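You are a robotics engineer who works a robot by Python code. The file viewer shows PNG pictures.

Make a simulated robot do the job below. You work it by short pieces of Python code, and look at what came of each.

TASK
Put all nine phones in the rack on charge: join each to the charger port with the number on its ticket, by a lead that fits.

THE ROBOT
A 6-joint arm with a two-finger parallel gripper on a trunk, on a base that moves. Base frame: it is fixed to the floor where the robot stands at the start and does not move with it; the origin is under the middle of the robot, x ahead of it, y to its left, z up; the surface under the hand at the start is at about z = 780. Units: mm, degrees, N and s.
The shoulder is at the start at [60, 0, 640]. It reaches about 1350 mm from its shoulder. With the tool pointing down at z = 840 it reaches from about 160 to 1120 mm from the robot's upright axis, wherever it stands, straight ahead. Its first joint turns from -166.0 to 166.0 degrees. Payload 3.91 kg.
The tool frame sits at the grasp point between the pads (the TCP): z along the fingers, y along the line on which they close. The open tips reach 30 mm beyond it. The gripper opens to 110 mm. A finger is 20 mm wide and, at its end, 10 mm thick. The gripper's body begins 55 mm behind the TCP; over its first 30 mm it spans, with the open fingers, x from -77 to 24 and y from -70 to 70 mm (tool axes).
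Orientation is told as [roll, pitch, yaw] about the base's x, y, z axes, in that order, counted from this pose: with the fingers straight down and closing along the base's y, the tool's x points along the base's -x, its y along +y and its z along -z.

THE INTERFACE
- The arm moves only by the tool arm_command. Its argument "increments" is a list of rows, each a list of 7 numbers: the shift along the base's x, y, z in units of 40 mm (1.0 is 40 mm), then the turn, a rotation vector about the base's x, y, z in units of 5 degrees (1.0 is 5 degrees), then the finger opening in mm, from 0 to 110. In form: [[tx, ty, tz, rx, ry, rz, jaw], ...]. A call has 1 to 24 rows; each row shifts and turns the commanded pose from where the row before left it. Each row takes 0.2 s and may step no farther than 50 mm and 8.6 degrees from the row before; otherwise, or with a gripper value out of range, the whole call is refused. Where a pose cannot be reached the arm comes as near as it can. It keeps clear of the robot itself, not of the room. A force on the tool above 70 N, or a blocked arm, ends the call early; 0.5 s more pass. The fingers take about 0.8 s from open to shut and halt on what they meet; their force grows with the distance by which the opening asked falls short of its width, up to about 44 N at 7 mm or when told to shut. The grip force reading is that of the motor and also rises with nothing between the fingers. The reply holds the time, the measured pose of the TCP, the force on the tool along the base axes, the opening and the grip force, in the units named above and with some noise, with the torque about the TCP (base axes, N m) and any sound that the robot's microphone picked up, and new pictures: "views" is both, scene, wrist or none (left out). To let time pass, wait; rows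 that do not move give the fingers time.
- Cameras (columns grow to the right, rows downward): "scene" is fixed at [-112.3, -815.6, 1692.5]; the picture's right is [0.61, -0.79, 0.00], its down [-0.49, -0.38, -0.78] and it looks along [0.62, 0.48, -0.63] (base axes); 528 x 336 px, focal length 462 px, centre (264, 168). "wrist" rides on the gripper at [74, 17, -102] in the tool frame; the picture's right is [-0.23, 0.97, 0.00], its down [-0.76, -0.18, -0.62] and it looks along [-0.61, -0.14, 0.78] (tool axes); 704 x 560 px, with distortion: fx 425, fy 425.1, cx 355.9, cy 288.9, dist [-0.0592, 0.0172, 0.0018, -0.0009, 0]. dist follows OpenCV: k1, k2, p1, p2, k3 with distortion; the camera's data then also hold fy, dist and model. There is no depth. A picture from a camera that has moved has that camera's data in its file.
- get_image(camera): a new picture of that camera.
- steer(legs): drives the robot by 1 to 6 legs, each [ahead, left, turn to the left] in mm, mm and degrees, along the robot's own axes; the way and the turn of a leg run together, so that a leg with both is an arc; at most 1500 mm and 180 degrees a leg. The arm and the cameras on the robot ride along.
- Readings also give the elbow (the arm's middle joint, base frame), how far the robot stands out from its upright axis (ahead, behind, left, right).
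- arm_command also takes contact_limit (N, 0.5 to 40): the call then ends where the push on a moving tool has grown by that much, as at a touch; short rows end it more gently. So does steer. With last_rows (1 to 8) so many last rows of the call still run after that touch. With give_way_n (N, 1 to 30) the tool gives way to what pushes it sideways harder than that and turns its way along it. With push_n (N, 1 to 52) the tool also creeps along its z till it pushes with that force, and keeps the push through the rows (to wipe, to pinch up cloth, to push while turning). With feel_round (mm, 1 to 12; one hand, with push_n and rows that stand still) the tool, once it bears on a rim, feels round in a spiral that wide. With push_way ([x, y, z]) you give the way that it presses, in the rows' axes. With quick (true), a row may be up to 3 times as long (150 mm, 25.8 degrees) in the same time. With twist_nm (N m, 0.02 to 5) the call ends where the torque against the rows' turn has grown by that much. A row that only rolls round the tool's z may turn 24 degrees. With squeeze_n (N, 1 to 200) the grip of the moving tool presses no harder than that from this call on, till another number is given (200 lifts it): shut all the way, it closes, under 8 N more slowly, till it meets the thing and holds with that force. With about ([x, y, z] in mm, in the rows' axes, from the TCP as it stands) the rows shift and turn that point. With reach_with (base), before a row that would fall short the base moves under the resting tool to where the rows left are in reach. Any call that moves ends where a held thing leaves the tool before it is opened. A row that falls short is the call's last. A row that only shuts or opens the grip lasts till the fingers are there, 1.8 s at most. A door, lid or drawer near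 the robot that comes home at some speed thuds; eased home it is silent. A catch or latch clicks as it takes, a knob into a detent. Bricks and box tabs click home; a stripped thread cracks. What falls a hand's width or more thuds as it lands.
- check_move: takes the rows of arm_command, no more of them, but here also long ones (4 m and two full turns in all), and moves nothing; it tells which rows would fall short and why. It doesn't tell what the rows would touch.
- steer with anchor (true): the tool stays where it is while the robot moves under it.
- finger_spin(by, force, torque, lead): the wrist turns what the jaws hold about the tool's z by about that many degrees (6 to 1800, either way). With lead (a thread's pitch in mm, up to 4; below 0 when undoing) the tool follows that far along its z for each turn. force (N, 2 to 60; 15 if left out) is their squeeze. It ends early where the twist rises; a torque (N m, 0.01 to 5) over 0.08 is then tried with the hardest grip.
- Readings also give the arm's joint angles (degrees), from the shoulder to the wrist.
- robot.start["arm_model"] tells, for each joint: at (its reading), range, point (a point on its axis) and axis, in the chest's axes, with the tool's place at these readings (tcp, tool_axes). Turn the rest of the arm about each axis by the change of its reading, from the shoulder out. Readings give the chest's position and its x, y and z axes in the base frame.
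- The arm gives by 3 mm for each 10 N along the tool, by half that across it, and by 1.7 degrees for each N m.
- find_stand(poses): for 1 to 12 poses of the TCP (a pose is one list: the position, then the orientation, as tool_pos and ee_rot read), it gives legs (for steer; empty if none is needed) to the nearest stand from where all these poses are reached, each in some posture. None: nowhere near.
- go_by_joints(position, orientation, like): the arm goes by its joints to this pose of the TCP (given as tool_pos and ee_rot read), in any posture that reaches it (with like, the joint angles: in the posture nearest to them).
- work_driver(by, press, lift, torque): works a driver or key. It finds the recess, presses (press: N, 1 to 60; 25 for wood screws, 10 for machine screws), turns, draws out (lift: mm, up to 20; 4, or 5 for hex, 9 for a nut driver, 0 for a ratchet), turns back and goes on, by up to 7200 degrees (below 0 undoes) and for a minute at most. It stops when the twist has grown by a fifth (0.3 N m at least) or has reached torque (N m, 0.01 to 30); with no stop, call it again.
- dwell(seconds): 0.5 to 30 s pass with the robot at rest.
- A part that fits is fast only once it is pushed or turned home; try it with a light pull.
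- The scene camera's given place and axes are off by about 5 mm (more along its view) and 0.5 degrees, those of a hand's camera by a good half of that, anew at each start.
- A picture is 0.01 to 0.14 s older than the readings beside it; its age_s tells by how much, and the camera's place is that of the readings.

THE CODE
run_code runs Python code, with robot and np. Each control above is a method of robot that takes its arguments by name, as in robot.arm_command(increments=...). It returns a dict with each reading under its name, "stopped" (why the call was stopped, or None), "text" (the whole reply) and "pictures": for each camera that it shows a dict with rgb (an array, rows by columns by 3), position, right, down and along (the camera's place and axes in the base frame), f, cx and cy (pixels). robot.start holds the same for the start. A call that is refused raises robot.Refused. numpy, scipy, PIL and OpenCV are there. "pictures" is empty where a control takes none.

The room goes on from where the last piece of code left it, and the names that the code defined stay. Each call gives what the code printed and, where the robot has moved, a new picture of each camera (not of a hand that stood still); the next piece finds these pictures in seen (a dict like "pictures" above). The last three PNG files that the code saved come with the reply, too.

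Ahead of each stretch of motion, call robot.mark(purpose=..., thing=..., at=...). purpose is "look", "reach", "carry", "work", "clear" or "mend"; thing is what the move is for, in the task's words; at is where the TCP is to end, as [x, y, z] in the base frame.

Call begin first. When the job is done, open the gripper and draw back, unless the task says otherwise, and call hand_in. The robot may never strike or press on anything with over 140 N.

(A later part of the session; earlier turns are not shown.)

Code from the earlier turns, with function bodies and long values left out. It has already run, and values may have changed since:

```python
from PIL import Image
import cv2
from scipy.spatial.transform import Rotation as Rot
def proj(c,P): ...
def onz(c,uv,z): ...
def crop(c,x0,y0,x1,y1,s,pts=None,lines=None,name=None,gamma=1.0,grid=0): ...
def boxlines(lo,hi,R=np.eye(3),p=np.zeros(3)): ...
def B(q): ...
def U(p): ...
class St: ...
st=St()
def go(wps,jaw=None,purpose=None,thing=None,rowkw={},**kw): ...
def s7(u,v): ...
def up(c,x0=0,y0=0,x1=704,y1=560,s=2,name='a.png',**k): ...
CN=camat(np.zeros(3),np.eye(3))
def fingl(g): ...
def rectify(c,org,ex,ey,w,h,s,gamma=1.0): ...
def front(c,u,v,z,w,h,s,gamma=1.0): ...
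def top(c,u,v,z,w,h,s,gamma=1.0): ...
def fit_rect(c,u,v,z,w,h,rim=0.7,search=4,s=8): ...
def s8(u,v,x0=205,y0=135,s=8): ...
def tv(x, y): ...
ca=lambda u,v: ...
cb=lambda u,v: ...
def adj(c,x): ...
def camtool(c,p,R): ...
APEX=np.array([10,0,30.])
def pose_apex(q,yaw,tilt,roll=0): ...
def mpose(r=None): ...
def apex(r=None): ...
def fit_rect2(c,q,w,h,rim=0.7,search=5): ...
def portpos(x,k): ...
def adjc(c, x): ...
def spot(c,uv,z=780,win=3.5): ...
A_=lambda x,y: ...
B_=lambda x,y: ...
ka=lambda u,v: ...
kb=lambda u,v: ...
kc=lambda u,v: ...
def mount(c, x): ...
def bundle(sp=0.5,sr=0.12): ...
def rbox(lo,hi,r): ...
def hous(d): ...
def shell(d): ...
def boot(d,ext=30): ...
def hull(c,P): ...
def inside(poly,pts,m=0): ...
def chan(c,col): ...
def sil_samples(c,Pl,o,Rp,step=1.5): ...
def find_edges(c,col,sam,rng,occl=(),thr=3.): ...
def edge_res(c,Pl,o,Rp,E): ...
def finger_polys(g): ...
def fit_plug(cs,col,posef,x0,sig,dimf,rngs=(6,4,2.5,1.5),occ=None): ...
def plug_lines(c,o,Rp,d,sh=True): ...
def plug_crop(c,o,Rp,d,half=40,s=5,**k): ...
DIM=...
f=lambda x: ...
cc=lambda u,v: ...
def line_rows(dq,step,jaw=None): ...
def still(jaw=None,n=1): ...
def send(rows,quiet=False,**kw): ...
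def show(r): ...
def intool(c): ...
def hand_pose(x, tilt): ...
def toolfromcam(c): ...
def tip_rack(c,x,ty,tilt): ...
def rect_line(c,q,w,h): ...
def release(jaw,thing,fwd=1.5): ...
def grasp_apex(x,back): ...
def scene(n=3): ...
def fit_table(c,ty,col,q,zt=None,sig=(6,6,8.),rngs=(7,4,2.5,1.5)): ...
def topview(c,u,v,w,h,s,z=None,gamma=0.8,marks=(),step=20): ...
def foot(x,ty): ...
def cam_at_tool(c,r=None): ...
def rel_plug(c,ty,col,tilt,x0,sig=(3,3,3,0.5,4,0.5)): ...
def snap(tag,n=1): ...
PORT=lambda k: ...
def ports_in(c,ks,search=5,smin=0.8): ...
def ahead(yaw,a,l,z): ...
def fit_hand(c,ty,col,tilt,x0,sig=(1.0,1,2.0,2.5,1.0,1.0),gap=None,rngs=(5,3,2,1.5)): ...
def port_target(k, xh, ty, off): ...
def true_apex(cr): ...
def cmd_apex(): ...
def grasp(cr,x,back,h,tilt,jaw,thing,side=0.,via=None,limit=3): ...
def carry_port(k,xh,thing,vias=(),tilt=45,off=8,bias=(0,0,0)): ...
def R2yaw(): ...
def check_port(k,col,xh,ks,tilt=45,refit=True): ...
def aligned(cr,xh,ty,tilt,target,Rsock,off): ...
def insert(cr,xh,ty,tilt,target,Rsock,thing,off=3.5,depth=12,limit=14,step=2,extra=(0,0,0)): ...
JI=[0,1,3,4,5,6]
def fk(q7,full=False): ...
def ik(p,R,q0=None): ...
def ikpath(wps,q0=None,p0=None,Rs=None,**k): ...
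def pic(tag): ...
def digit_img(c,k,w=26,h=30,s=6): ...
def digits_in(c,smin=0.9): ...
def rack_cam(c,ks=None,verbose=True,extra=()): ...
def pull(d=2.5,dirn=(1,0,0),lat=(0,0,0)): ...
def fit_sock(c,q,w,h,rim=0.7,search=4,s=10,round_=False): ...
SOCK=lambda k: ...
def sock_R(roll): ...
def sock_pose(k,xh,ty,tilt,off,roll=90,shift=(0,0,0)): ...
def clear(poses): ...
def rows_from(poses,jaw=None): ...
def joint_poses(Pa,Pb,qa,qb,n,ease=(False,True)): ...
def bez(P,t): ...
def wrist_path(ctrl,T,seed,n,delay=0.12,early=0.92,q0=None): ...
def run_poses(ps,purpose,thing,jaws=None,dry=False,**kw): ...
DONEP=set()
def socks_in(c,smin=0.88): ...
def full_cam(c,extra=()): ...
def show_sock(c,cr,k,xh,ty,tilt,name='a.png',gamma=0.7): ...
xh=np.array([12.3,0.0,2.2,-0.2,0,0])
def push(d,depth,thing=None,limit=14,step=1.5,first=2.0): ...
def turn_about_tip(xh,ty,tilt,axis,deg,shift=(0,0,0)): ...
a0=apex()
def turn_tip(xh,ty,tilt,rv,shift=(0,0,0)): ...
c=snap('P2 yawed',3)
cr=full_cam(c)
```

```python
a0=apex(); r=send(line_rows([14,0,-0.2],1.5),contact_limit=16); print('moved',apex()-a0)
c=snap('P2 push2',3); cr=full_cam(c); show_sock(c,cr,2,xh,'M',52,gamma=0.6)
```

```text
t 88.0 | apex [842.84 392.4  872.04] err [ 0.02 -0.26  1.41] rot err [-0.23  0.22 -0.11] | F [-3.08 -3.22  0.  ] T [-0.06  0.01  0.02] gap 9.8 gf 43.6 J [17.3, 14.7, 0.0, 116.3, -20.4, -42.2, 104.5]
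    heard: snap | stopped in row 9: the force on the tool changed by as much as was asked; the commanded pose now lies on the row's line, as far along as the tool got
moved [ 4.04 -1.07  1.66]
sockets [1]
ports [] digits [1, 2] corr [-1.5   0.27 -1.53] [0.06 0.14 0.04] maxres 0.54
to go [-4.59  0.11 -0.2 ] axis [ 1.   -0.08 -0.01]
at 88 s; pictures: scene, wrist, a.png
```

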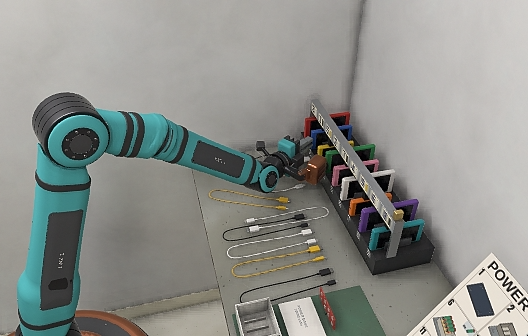

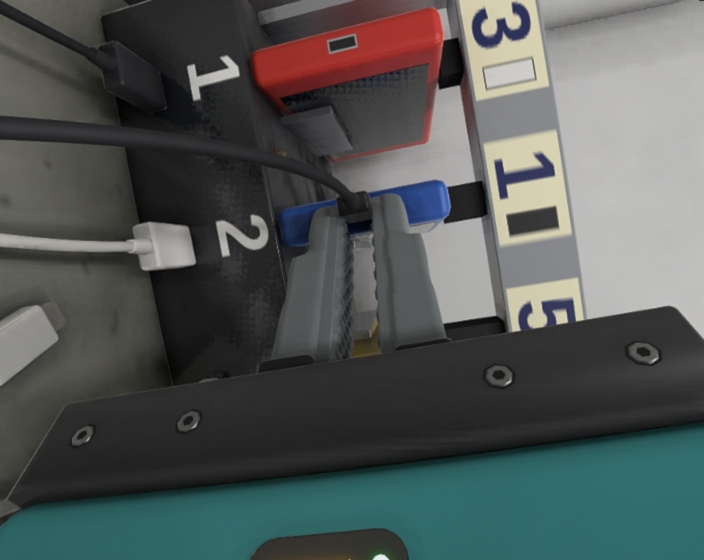

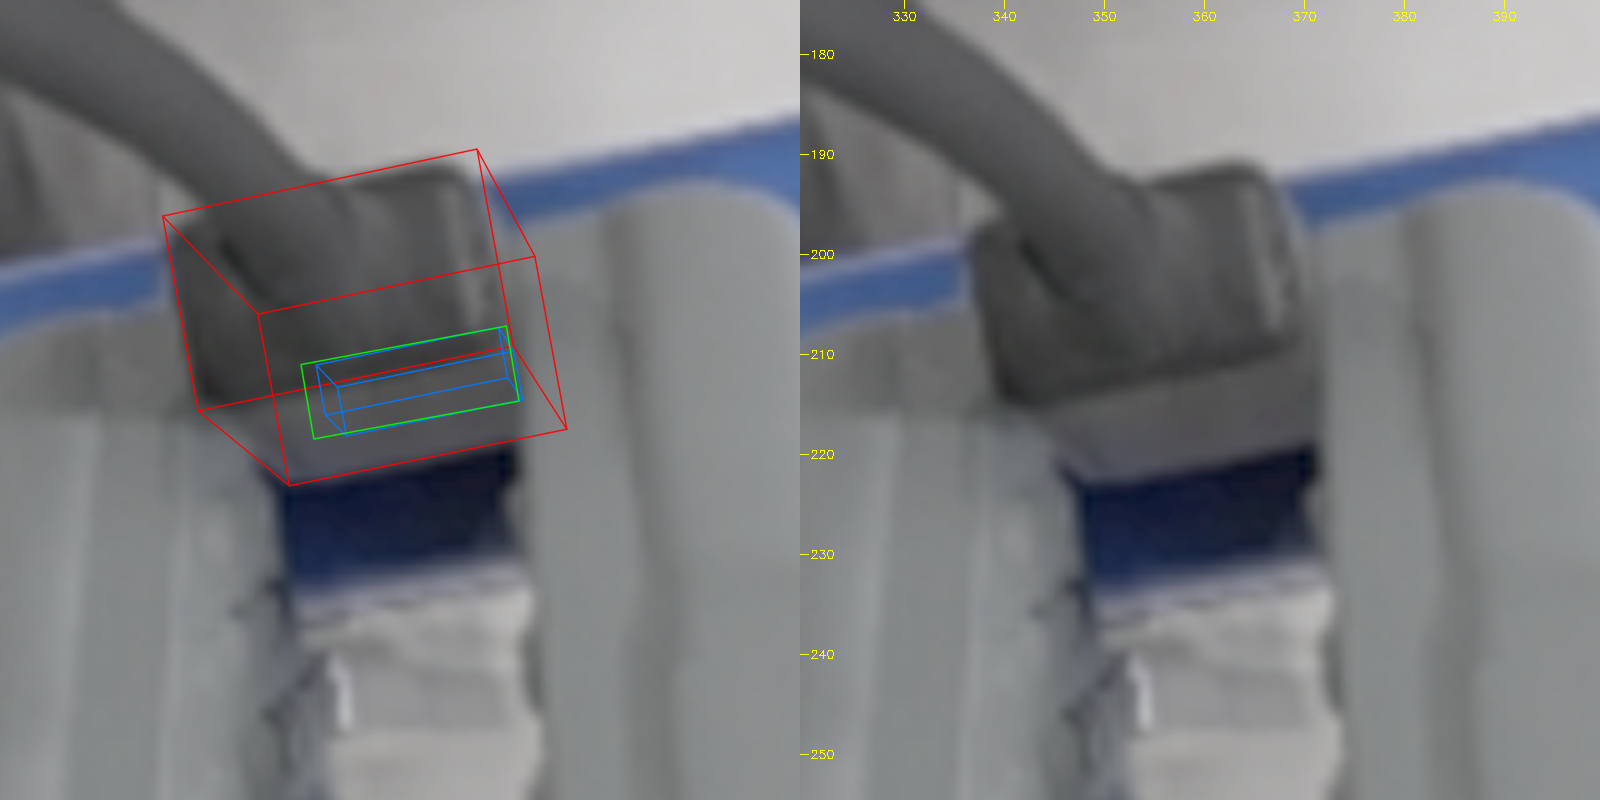

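```python
robot.mark(purpose='work',thing='light pull on the plug in phone 2',at=[float(a) for a in st.p])
ok=pull(2.8); DONEP.add(2)
cw=rack_cam(pic('w3A push3'))
print(U(onz(cw,[(185,135),(100,100)],783)))
x,e,L=fit_table(cw,'C','w',[797,289,20],zt=779.3,sig=(10,10,15),rngs=(12,7,4,2.5,1.5)); print(x,e)
crop(cw,60,50,220,180,5,lines=L,name='a.png')
for yw in (x[2],):
    for th in (54,):
        for seed in ([15,12,0,115,-20,-10,50],[15,12,0,115,20,10,-10]):
            print(ik(*pose_apex(grasp_apex(x,16)+[0,0,1],yw,th),np.array(seed,float))[JI],ik(*pose_apex(grasp_apex(x,16)+[-6,-2,25],yw,th),np.array(seed,float))[JI])
S=scene(6); Image.fromarray(topview(S,680,300,440,420,2.2,step=20,gamma=1.0)).save('b.png')
```

```text
t 88.7 | apex [842.69 392.52 872.24] err [2.5  0.1  1.05] rot err [-0.23  0.22 -0.51] | F [ 3.67 -5.5  -2.4 ] T [-0.06  0.07 -0.21] gap 9.8 gf 44.6 J [17.2, 14.6, 0.0, 116.3, -19.7, -41.8, 103.9]
    mean force: [-0.36, -5.11, -1.9]
pull moved [-0.15  0.12  0.2 ]
ports [4] digits [2, 4, 5] corr [-0.57  1.26  0.39] [ 0.09 -0.01  0.11] maxres 0.13
[[797.1  290.18 783.  ]
 [775.03 282.25 783.  ]]
[797.12 285.95   7.33] (0.45, 131)
[ 15.05   8.19 118.86  89.42 -11.95 -80.55] [ 15.     6.37 118.24 -79.21  12.2   87.84]
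[ 15.04   8.19 118.88 -90.68  11.95  99.54] [ 15.     6.37 118.24 -79.21  12.2   87.84]
at 89 s; pictures: scene, wrist, a.png, b.png
```

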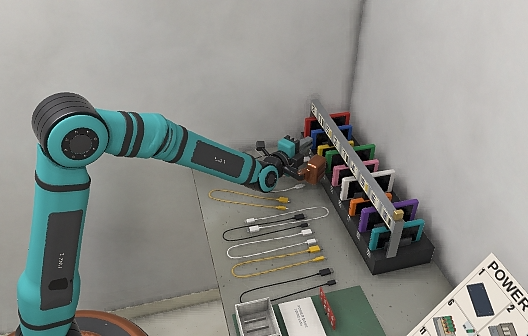

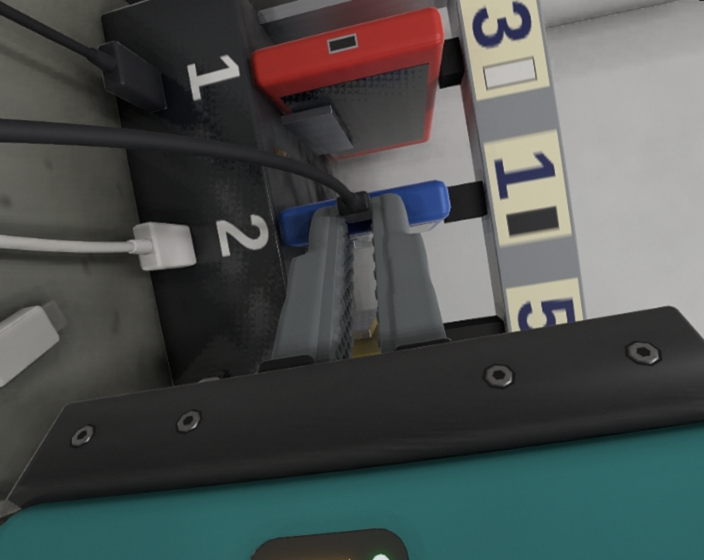

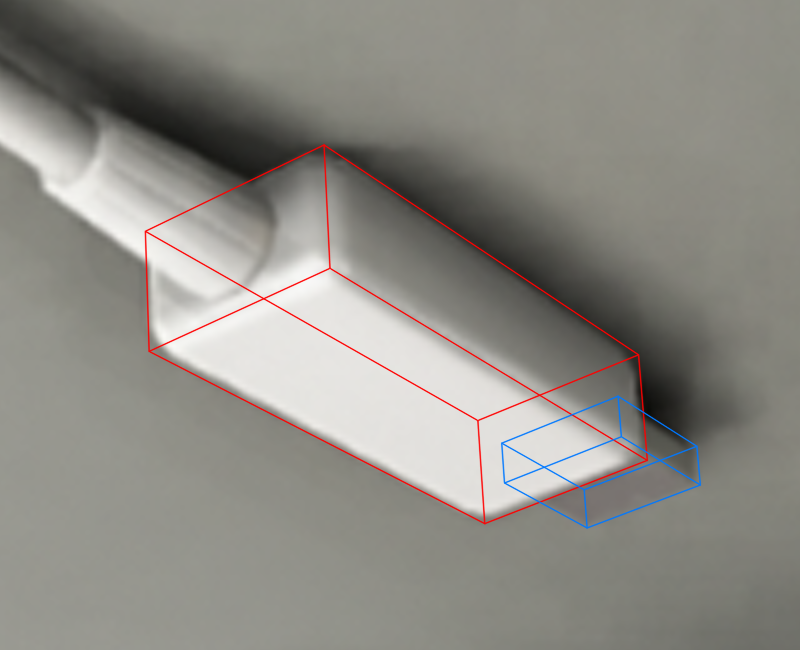

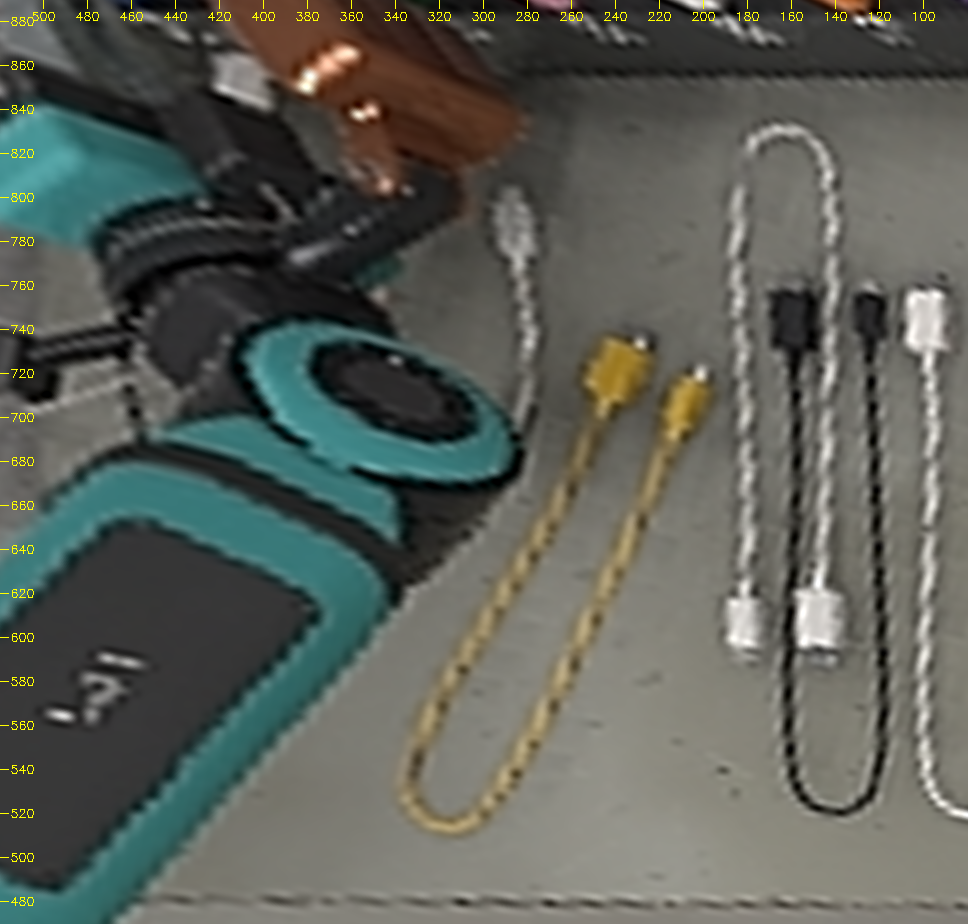

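```python
robot.mark(purpose='clear',thing='black lead in phone 2',at=[float(a) for a in st.p])
send(line_rows([1.5,0,0],3)+still(19,1),quiet=True)
xt=np.array([797.1,286,7.3]); g=grasp_apex(xt,15.5)
T=pose_apex(g+ahead(xt[2],-6,0,25),xt[2],54); qa=cmd_apex()
ps=wrist_path([qa+[-35,-25,0],[775,290,870]],T,[15,6,0,118,-79,12,88.],22,delay=0.14)
r=run_poses(ps,'reach','small plug of the white lead in port 3')
c=snap('w3s pre',3); cr=full_cam(c)
x,e,L=fit_table(cr,'C','w',xt,zt=779.7); print(x,e,true_apex(cr))
up(c,150,60,704,380,3,name='a.png',gamma=0.7,lines=L)
```

```text
from [ 17.29  15.12 116.04 -20.41 -42.3  104.5 ] to [ 14.89   6.46 118.12 -79.14  12.32  87.85]
max step 8.464854899029104 7.96651863146267 22
max u, max v, min z: {'body': (787, 356, 820), 'brown': (844, 321, 838), 'cam': (703, 397, 806), 'block': (796, 313, 857), 'fing': (850, 391, 805), 'wrist': (738, 330, 824)}
every row is in reach
t 94.9 | apex [775.3  283.99 805.18] err [-0.36  0.9   0.68] rot err [-0.21  0.28 -0.24] | F [ 0.2 -0.1  0.2] T [-0.01 -0.02 -0.01] gap 18.5 gf 0.0 J [14.9, 6.1, 0.0, 118.1, -77.2, 12.5, 85.8]
sockets [7]
ports [5, 6] digits [1, 2, 5, 6] corr [0.63 0.27 0.44] [0.17 0.04 0.28] maxres 0.37
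[796.45 286.24   7.49] (0.32, 59) [775.9  284.42 805.62]
at 95 s; pictures: scene, wrist, a.png
```

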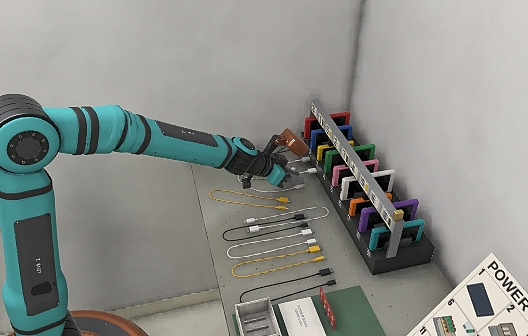

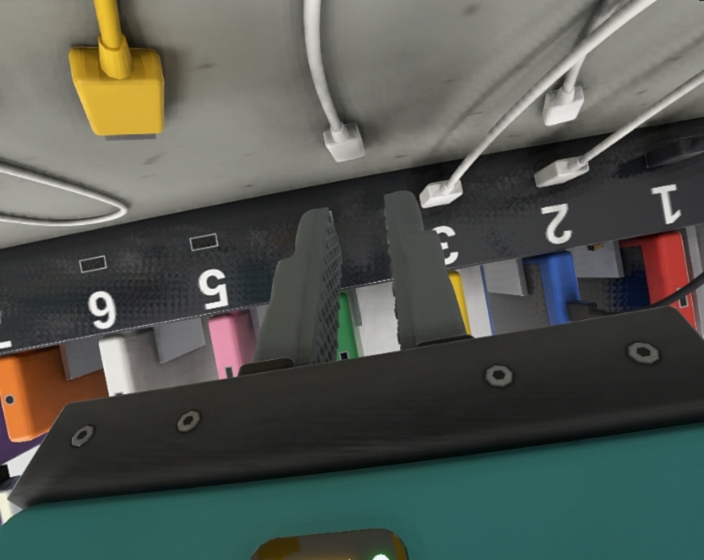

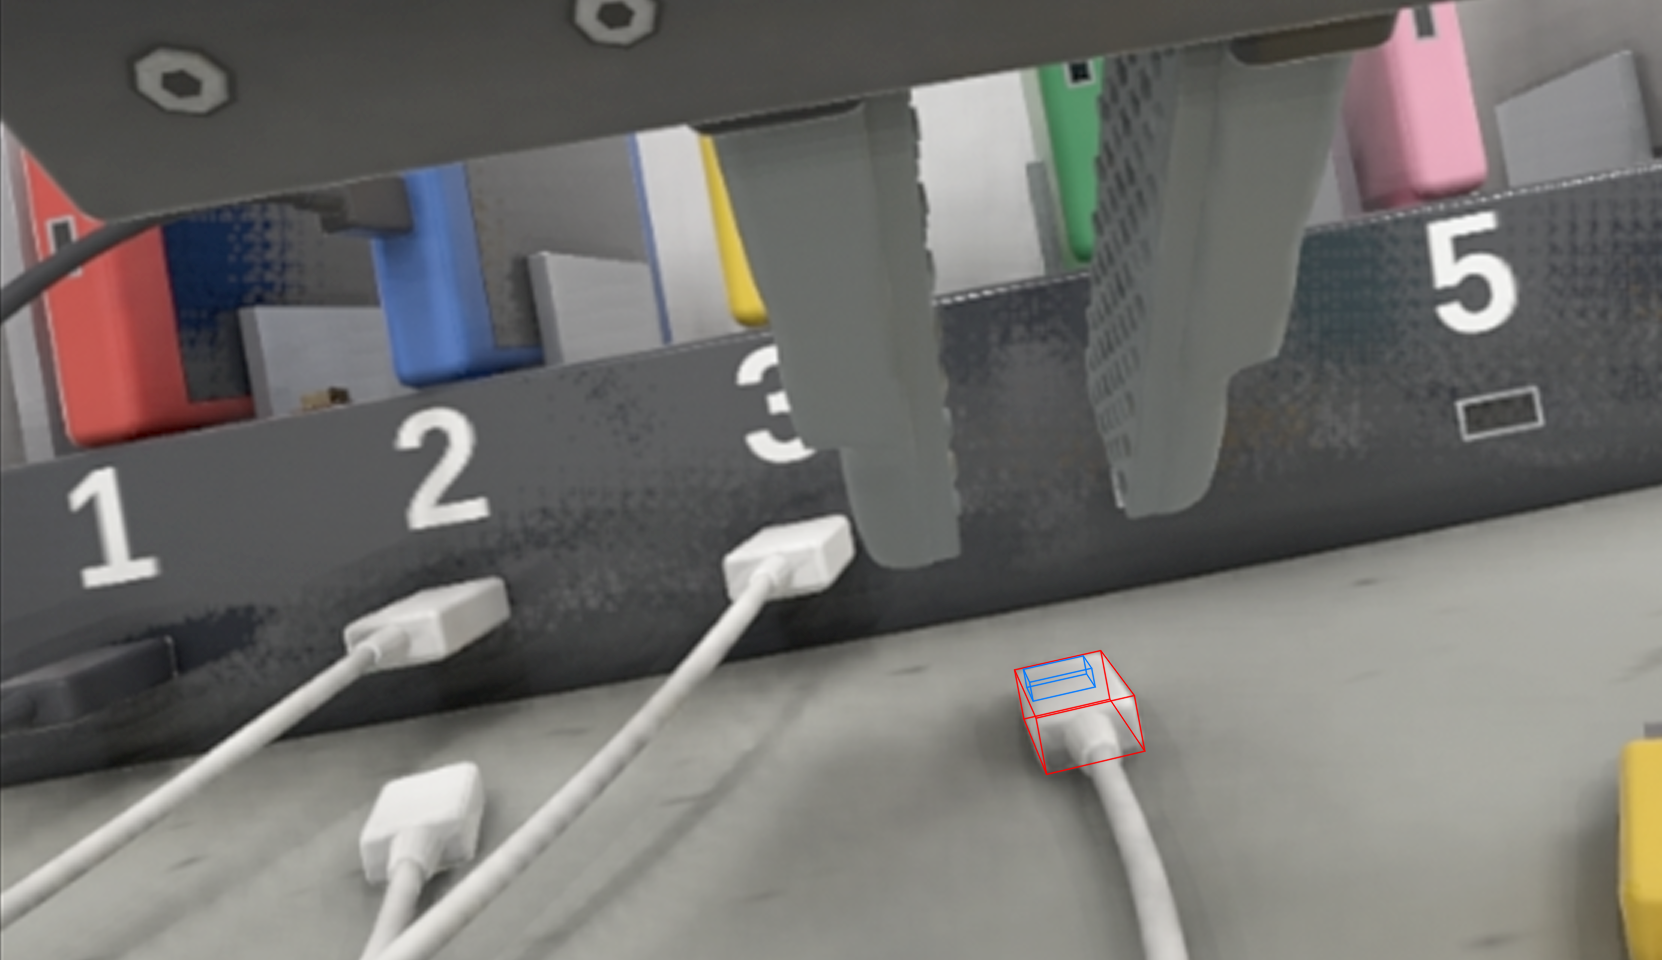

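```python
ZTT=779.5
r=grasp(cr,np.array([797.0,286.2,7.4]),16,1.2,54,18.5,'small plug of the white lead in port 3')
r=send(still(0,2))
c=snap('w3s grip',4)
def hand_check(c,ty,col,tilt,x0,gamma=0.8):
    xh,e,E=fit_hand(c,ty,col,tilt,x0,sig=(0.2,1,2,2.5,1,1)); print('hand',xh,e)
    o1=crop(c,315,170,395,240,9,lines=plug_lines(CN,*hand_pose(xh,tilt),DIM[ty]),pts=[e[4] for e in E],gamma=gamma); o2=crop(c,315,170,395,240,9,gamma=gamma,grid=10)
    Image.fromarray(np.hstack([o1,o2])).save('a.png'); return xh
xh=hand_check(c,'C','w',54,[16,0,2,0,0,0])
```

```text
t 96.8 | apex [780.3  283.04 780.48] err [-0.6   0.24  0.9 ] rot err [-0.16  0.28 -0.36] | F [ 0.08 -0.44 -0.2 ] T [ 0.01 -0.    0.02] gap 18.5 gf 0.0 J [15.1, 7.7, 0.0, 119.0, -88.8, 12.0, 97.7]
t 97.5 | apex [780.23 283.39 779.95] err [-0.62  0.6   0.4 ] rot err [-0.17  0.38 -0.36] | F [ 0.1 -0.3 -0.6] T [ 0.02  0.01 -0.01] gap 10.6 gf 43.8 J [15.1, 7.8, 0.0, 119.0, -88.6, 12.0, 97.5]
    mean force: [0.0, -0.26, -0.01]
hand [15.99 -0.33  2.8   3.06  0.11  0.92] (0.22, 22)
at 98 s; pictures: scene, wrist, a.png
```

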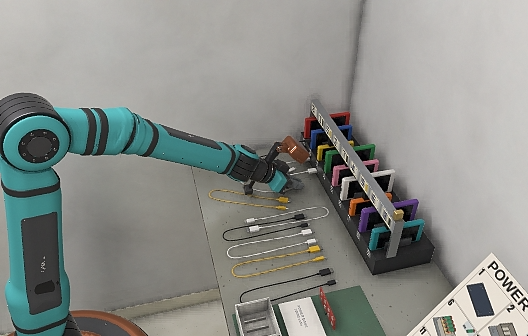

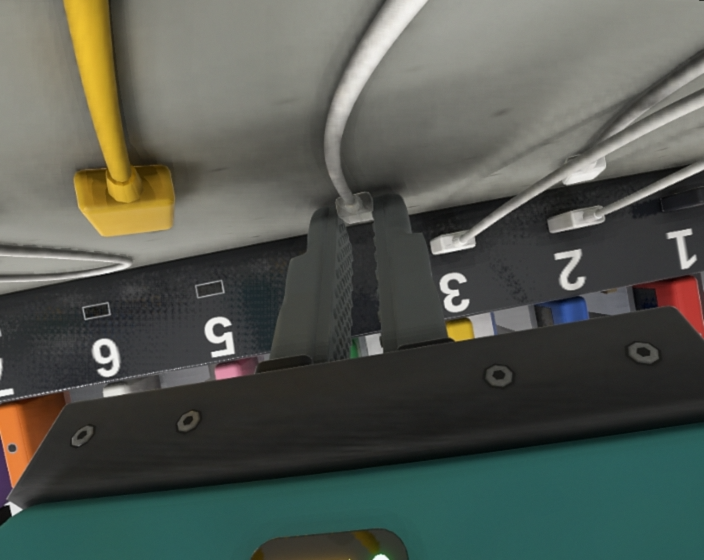

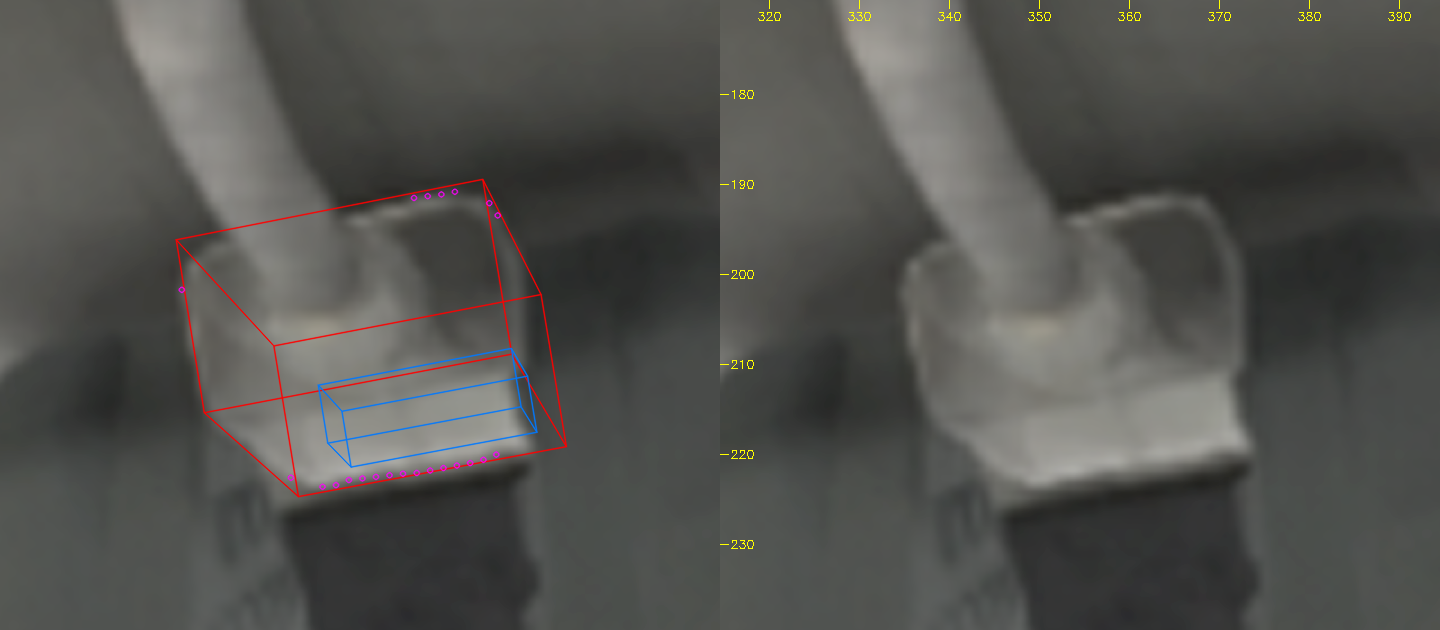

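```python
xh=np.array([16.3,-0.2,2.7,1.3,0,0]); qa=cmd_apex()
T=sock_pose(1,xh,'C',54,32,shift=(0,0,42))
ps=wrist_path([qa+[-3,0,70],[765,310,960],[785,450,965]],T,[14,14,0,112,-22,-40,107.],24,delay=0.08,early=0.85)
print(np.array([U(p+R@APEX) for p,R in ps])[::3])
r=run_poses(ps,'carry','small plug of the white lead in port 3 to phone 1')
c=snap('P1 high',3)
crop(scene(),220,100,350,200,9,name='b.png')
```

```text
from [ 15.14   8.18 119.   -91.33  11.82 100.11] to [ 11.98  11.77 115.44 -19.02 -38.78 105.05]
[[780.73 283.06 785.81]
 [779.07 285.63 814.46]
 [776.71 296.48 854.74]
 [775.52 321.18 896.77]
 [777.47 359.38 928.44]
 [782.93 401.91 941.99]
 [790.15 435.25 938.13]
 [796.52 451.28 924.94]]
max step 14.071918437860663 7.510875589890458 24
max u, max v, min z: {'body': (752, 414, 824), 'brown': (813, 338, 880), 'cam': (665, 450, 786), 'block': (762, 372, 866), 'fing': (811, 454, 786), 'wrist': (705, 383, 853)}
every row is in reach
t 102.8 | apex [799.4  454.49 917.04] err [0.05 0.67 0.6 ] rot err [ 0.1 -0.3  0. ] | F [ 0.08  0.56 -0.5 ] T [ 0.01 -0.01  0.01] gap 10.6 gf 43.5 J [12.0, 11.3, 0.0, 115.7, -19.0, -39.0, 105.0]
at 103 s; pictures: scene, wrist, b.png
```

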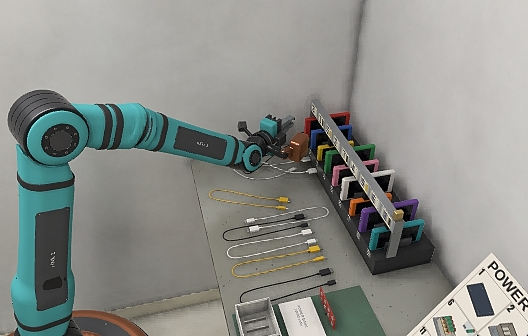

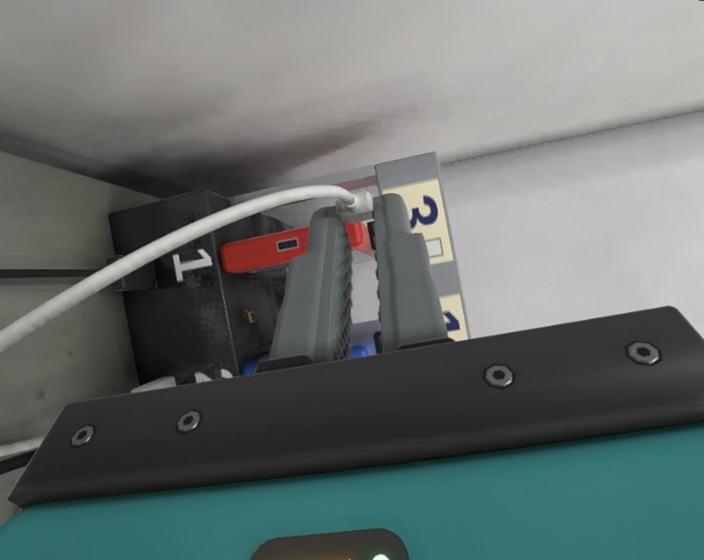

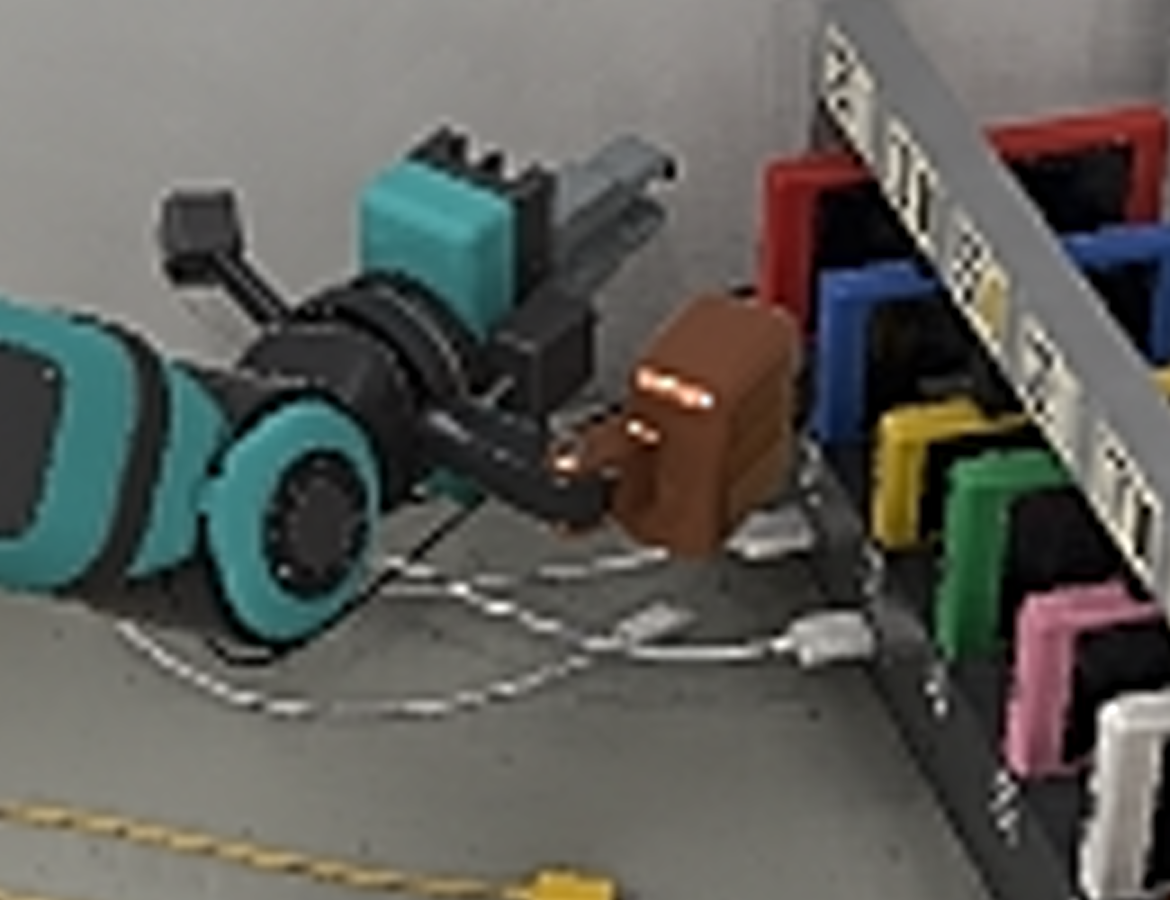

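```python
cr=full_cam(c)
p,R=aligned(cr,xh,'C',54,SOCK(1),sock_R(90),6)
p1_,_=aligned(cr,xh,'C',54,SOCK(1)+[0,0,4],sock_R(90),20)
r=go([(p1_,R),(p,R)],purpose='carry',thing='small plug of the white lead in port 3 to phone 1',rowkw=dict(vmax=5,blend=1.5),contact_limit=5)
c=snap('P1 near',4); cr=full_cam(c)
x2,e,E=fit_hand(c,'C','w',54,xh,sig=(0.1,0.5,1,1.5,0.7,0.7),rngs=(2,1.5,1.5)); print(x2,e)
show_sock(c,cr,1,xh,'C',54,gamma=0.8)
```

```text
sockets [1]
ports [] digits [1] corr [-1.68  0.04 -0.6 ] [-0.07  0.22  0.03] maxres 0.44
t 105.9 | apex [827.36 452.23 874.7 ] err [ 0.36 -0.71  0.38] rot err [ 0.12 -0.16 -0.  ] | F [-0.28  0.54 -0.8 ] T [-0.02 -0.03  0.03] gap 10.6 gf 43.7 J [13.2, 15.7, 0.0, 115.0, -19.4, -42.7, 104.5]
sockets []
ports [] digits [] corr [0. 0. 0.] [0. 0. 0.] maxres 0.0
[16.3  -0.28  3.01  3.63  0.3   0.28] (0.25, 22)
to go [ 4.    1.42 -0.46] axis [ 1.   -0.01  0.  ]
at 106 s; pictures: scene, wrist, a.png
```

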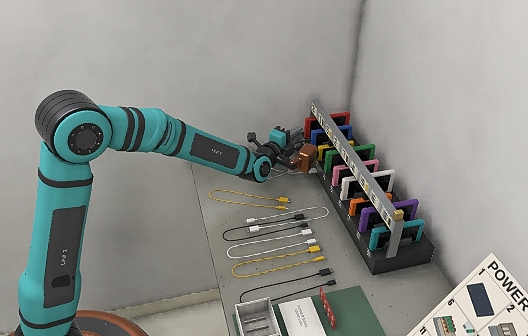

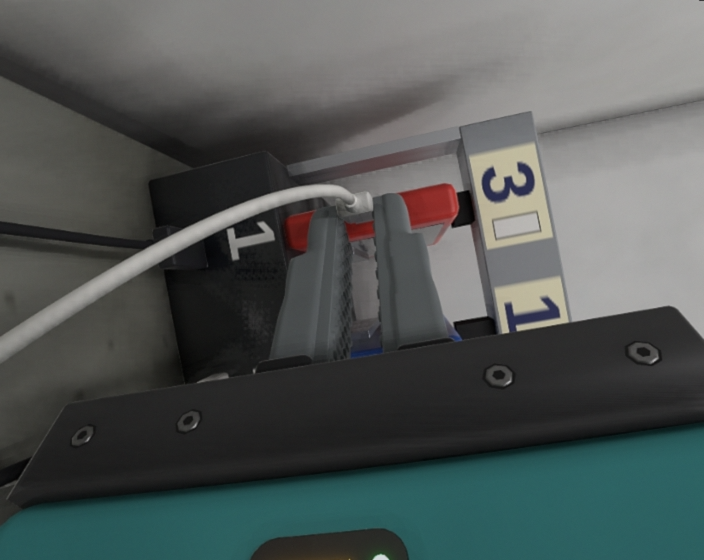

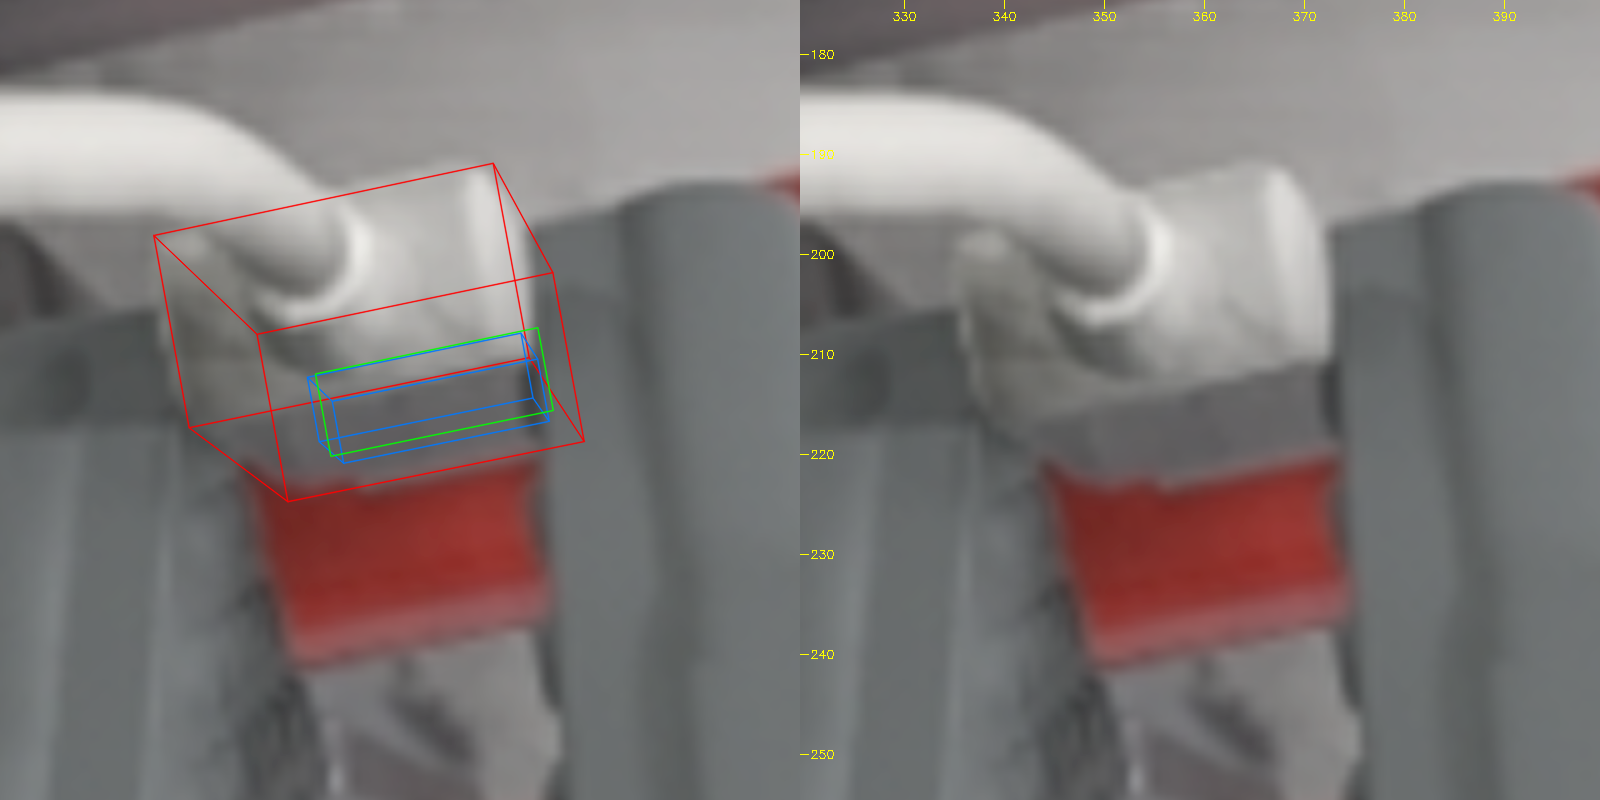

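```python
def patch_obs(cref,c0,q,w,h,search=4,s=6,smin=0.8):
    T=front(cref,*q,w,h,s); o=front(c0,*q,w+2*search,h+2*search,s)
    m=cv2.matchTemplate(o.astype(np.float32),T.astype(np.float32),cv2.TM_CCOEFF_NORMED); _,s_,_,l=cv2.minMaxLoc(m)
    if s_<smin or not(0<l[0]<m.shape[1]-1 and 0<l[1]<m.shape[0]-1): print('no match',q,round(s_,2)); return []
    sub=lambda a,b,c_:0.5*(a-c_)/(a-2*b+c_)
    x=l[0]+sub(*m[l[1],l[0]-1:l[0]+2]); y=l[1]+sub(*m[l[1]-1:l[1]+2,l[0]])
    print('match',q,round(s_,2),round(x/s-search,2),round(y/s-search,2))
    return [(np.array(q,float),proj(c0,B(np.array(q)-[0,x/s-search,y/s-search]))[0])]
ch=full_cam(pic('P1 high')); c0=cam_at_tool(c,c['r'])
ex=list(digits_in(c0,0.6).values()); print([(q,px-proj(c0,B(q))[0]) for q,px in ex])
ex+=patch_obs(ch,c0,(854.5,451.2,841),22,12)+patch_obs(ch,c0,(854.5,484,835),16,14,smin=0.7)
ex+=[(SOCK(1)+[0,-2.45,-5.35],np.array([355.2,224.0]))]
cr=rack_cam(c,extra=ex); show_sock(c,cr,1,xh,'C',54,gamma=0.8)
ph=lambda k,H:[proj(cr,B(l)) for l in boxlines((854.3,PORT(k)[1]-7,874.1-H/2),(860,PORT(k)[1]+7,874.1+H/2))]
o1=crop(c,210,160,480,290,6,lines=ph(1,74),gamma=0.7)
cr_=cr; cr=ch; o2=crop(ch,150,190,420,320,6,lines=ph(1,74),gamma=0.7); cr=cr_
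Image.fromarray(np.vstack([o1,o2])).save('b.png')
```

```text
sockets [1]
ports [] digits [1] corr [-1.68  0.04 -0.6 ] [-0.07  0.22  0.03] maxres 0.44
[(array([854.5, 451.2, 823. ]), array([6.27, 0.67]))]
match (854.5, 451.2, 841) 0.84 0.63 -1.74
no match (854.5, 484, 835) 0.43
ports [] digits [] corr [-2.03  0.53 -1.17] [-0.16  0.14  0.04] maxres 1.14
to go [6.04 0.86 0.87] axis [ 1. -0.  0.]
at 106 s; pictures: a.png, b.png
```

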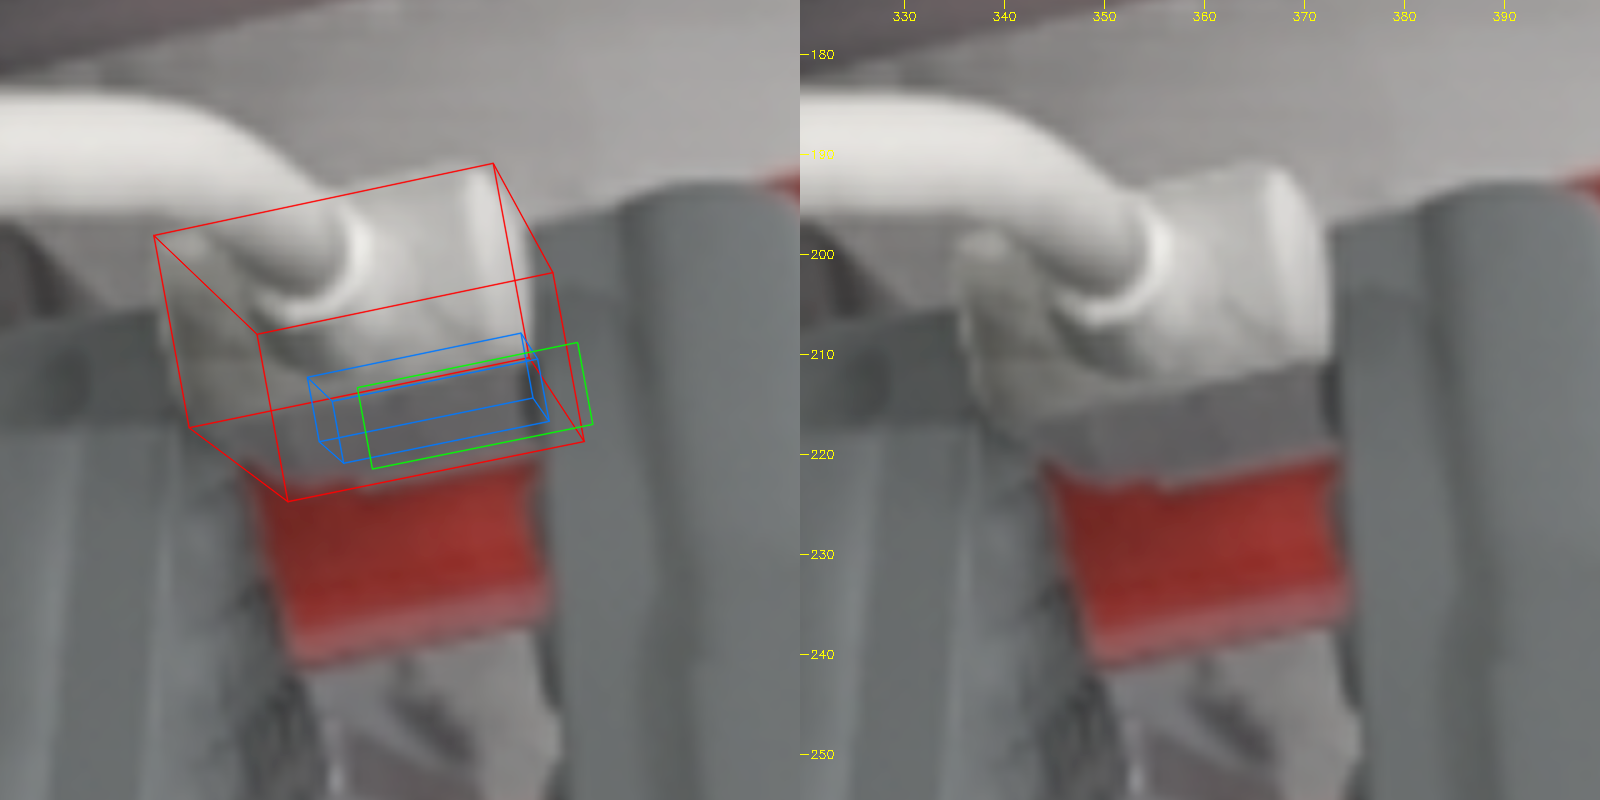

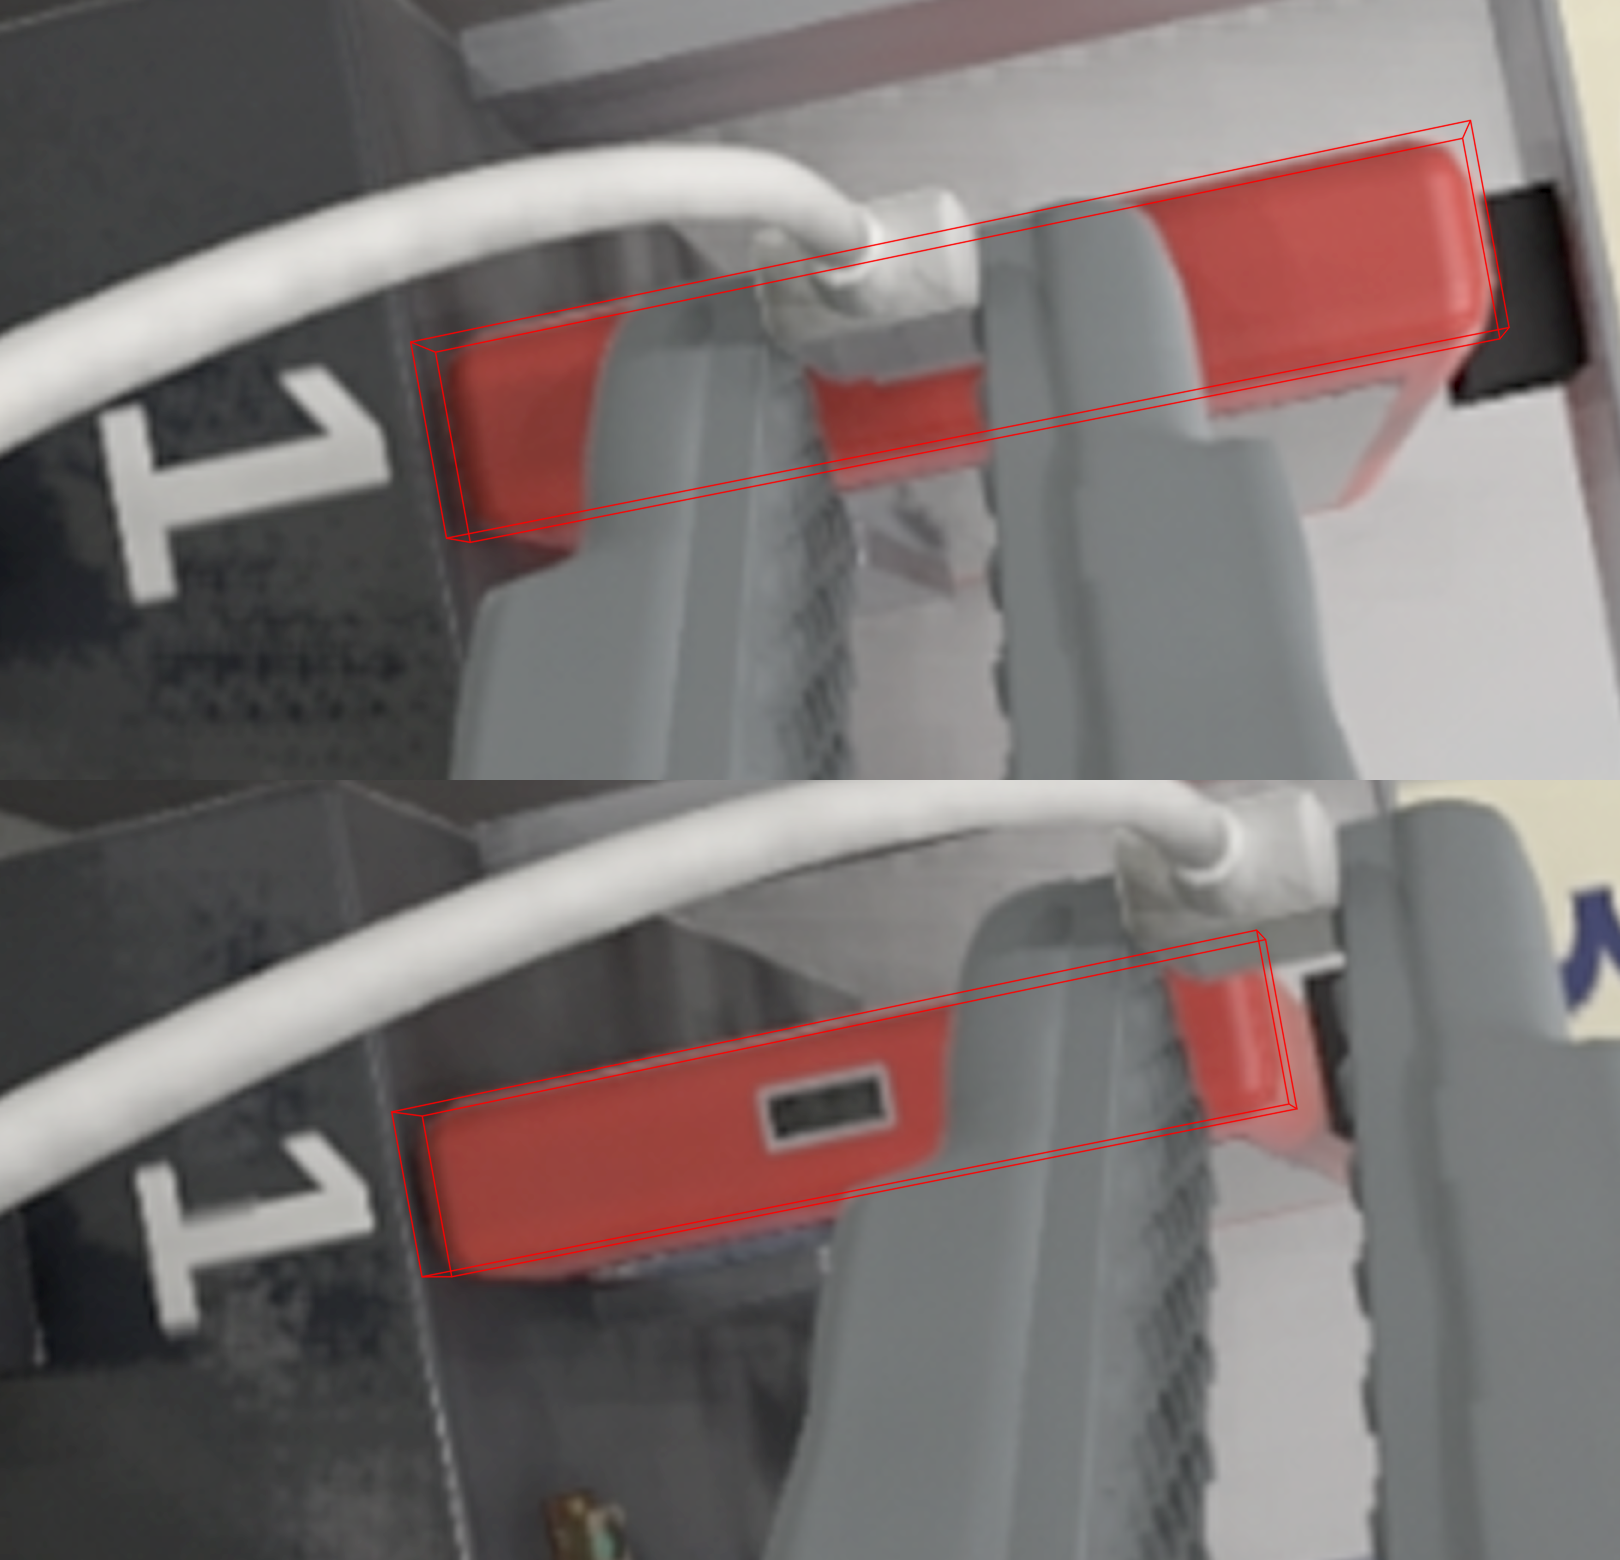

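```python
xh=np.array([16.3,-0.2,2.5,0.7,0,0])
ok=push([6.0,0.65,1.1],13,'plug the white lead of port 3 into phone 1',limit=15)
c=snap('P1 push',3); c0=cam_at_tool(c,c['r'])
cr=rack_cam(c,extra=list(digits_in(c0,0.6).values())+patch_obs(ch,c0,(854.5,451.2,841),22,12)); show_sock(c,cr,1,xh,'C',54,gamma=0.8)
```

```text
t 109.5 | apex [839.36 452.99 875.32] err [-0.   -0.51 -0.12] rot err [ 0.02 -0.36 -0.1 ] | F [-4.54  3.33  0.6 ] T [ 0.01 -0.02  0.27] gap 10.6 gf 43.9 J [13.5, 16.7, 0.0, 113.4, -20.0, -42.4, 105.0]
    heard: snap | stopped in row 14: the force on the tool changed by as much as was asked; the commanded pose now lies on the row's line, as far along as the tool got
moved [12.    0.76  0.62]
match (854.5, 451.2, 841) 0.84 0.83 -0.52
ports [] digits [] corr [-1.34  0.46 -0.29] [-0.09  0.09  0.03] maxres 0.71
to go [-6.65 -0.05 -0.77] axis [1. 0. 0.]
at 110 s; pictures: scene, wrist, a.png
```

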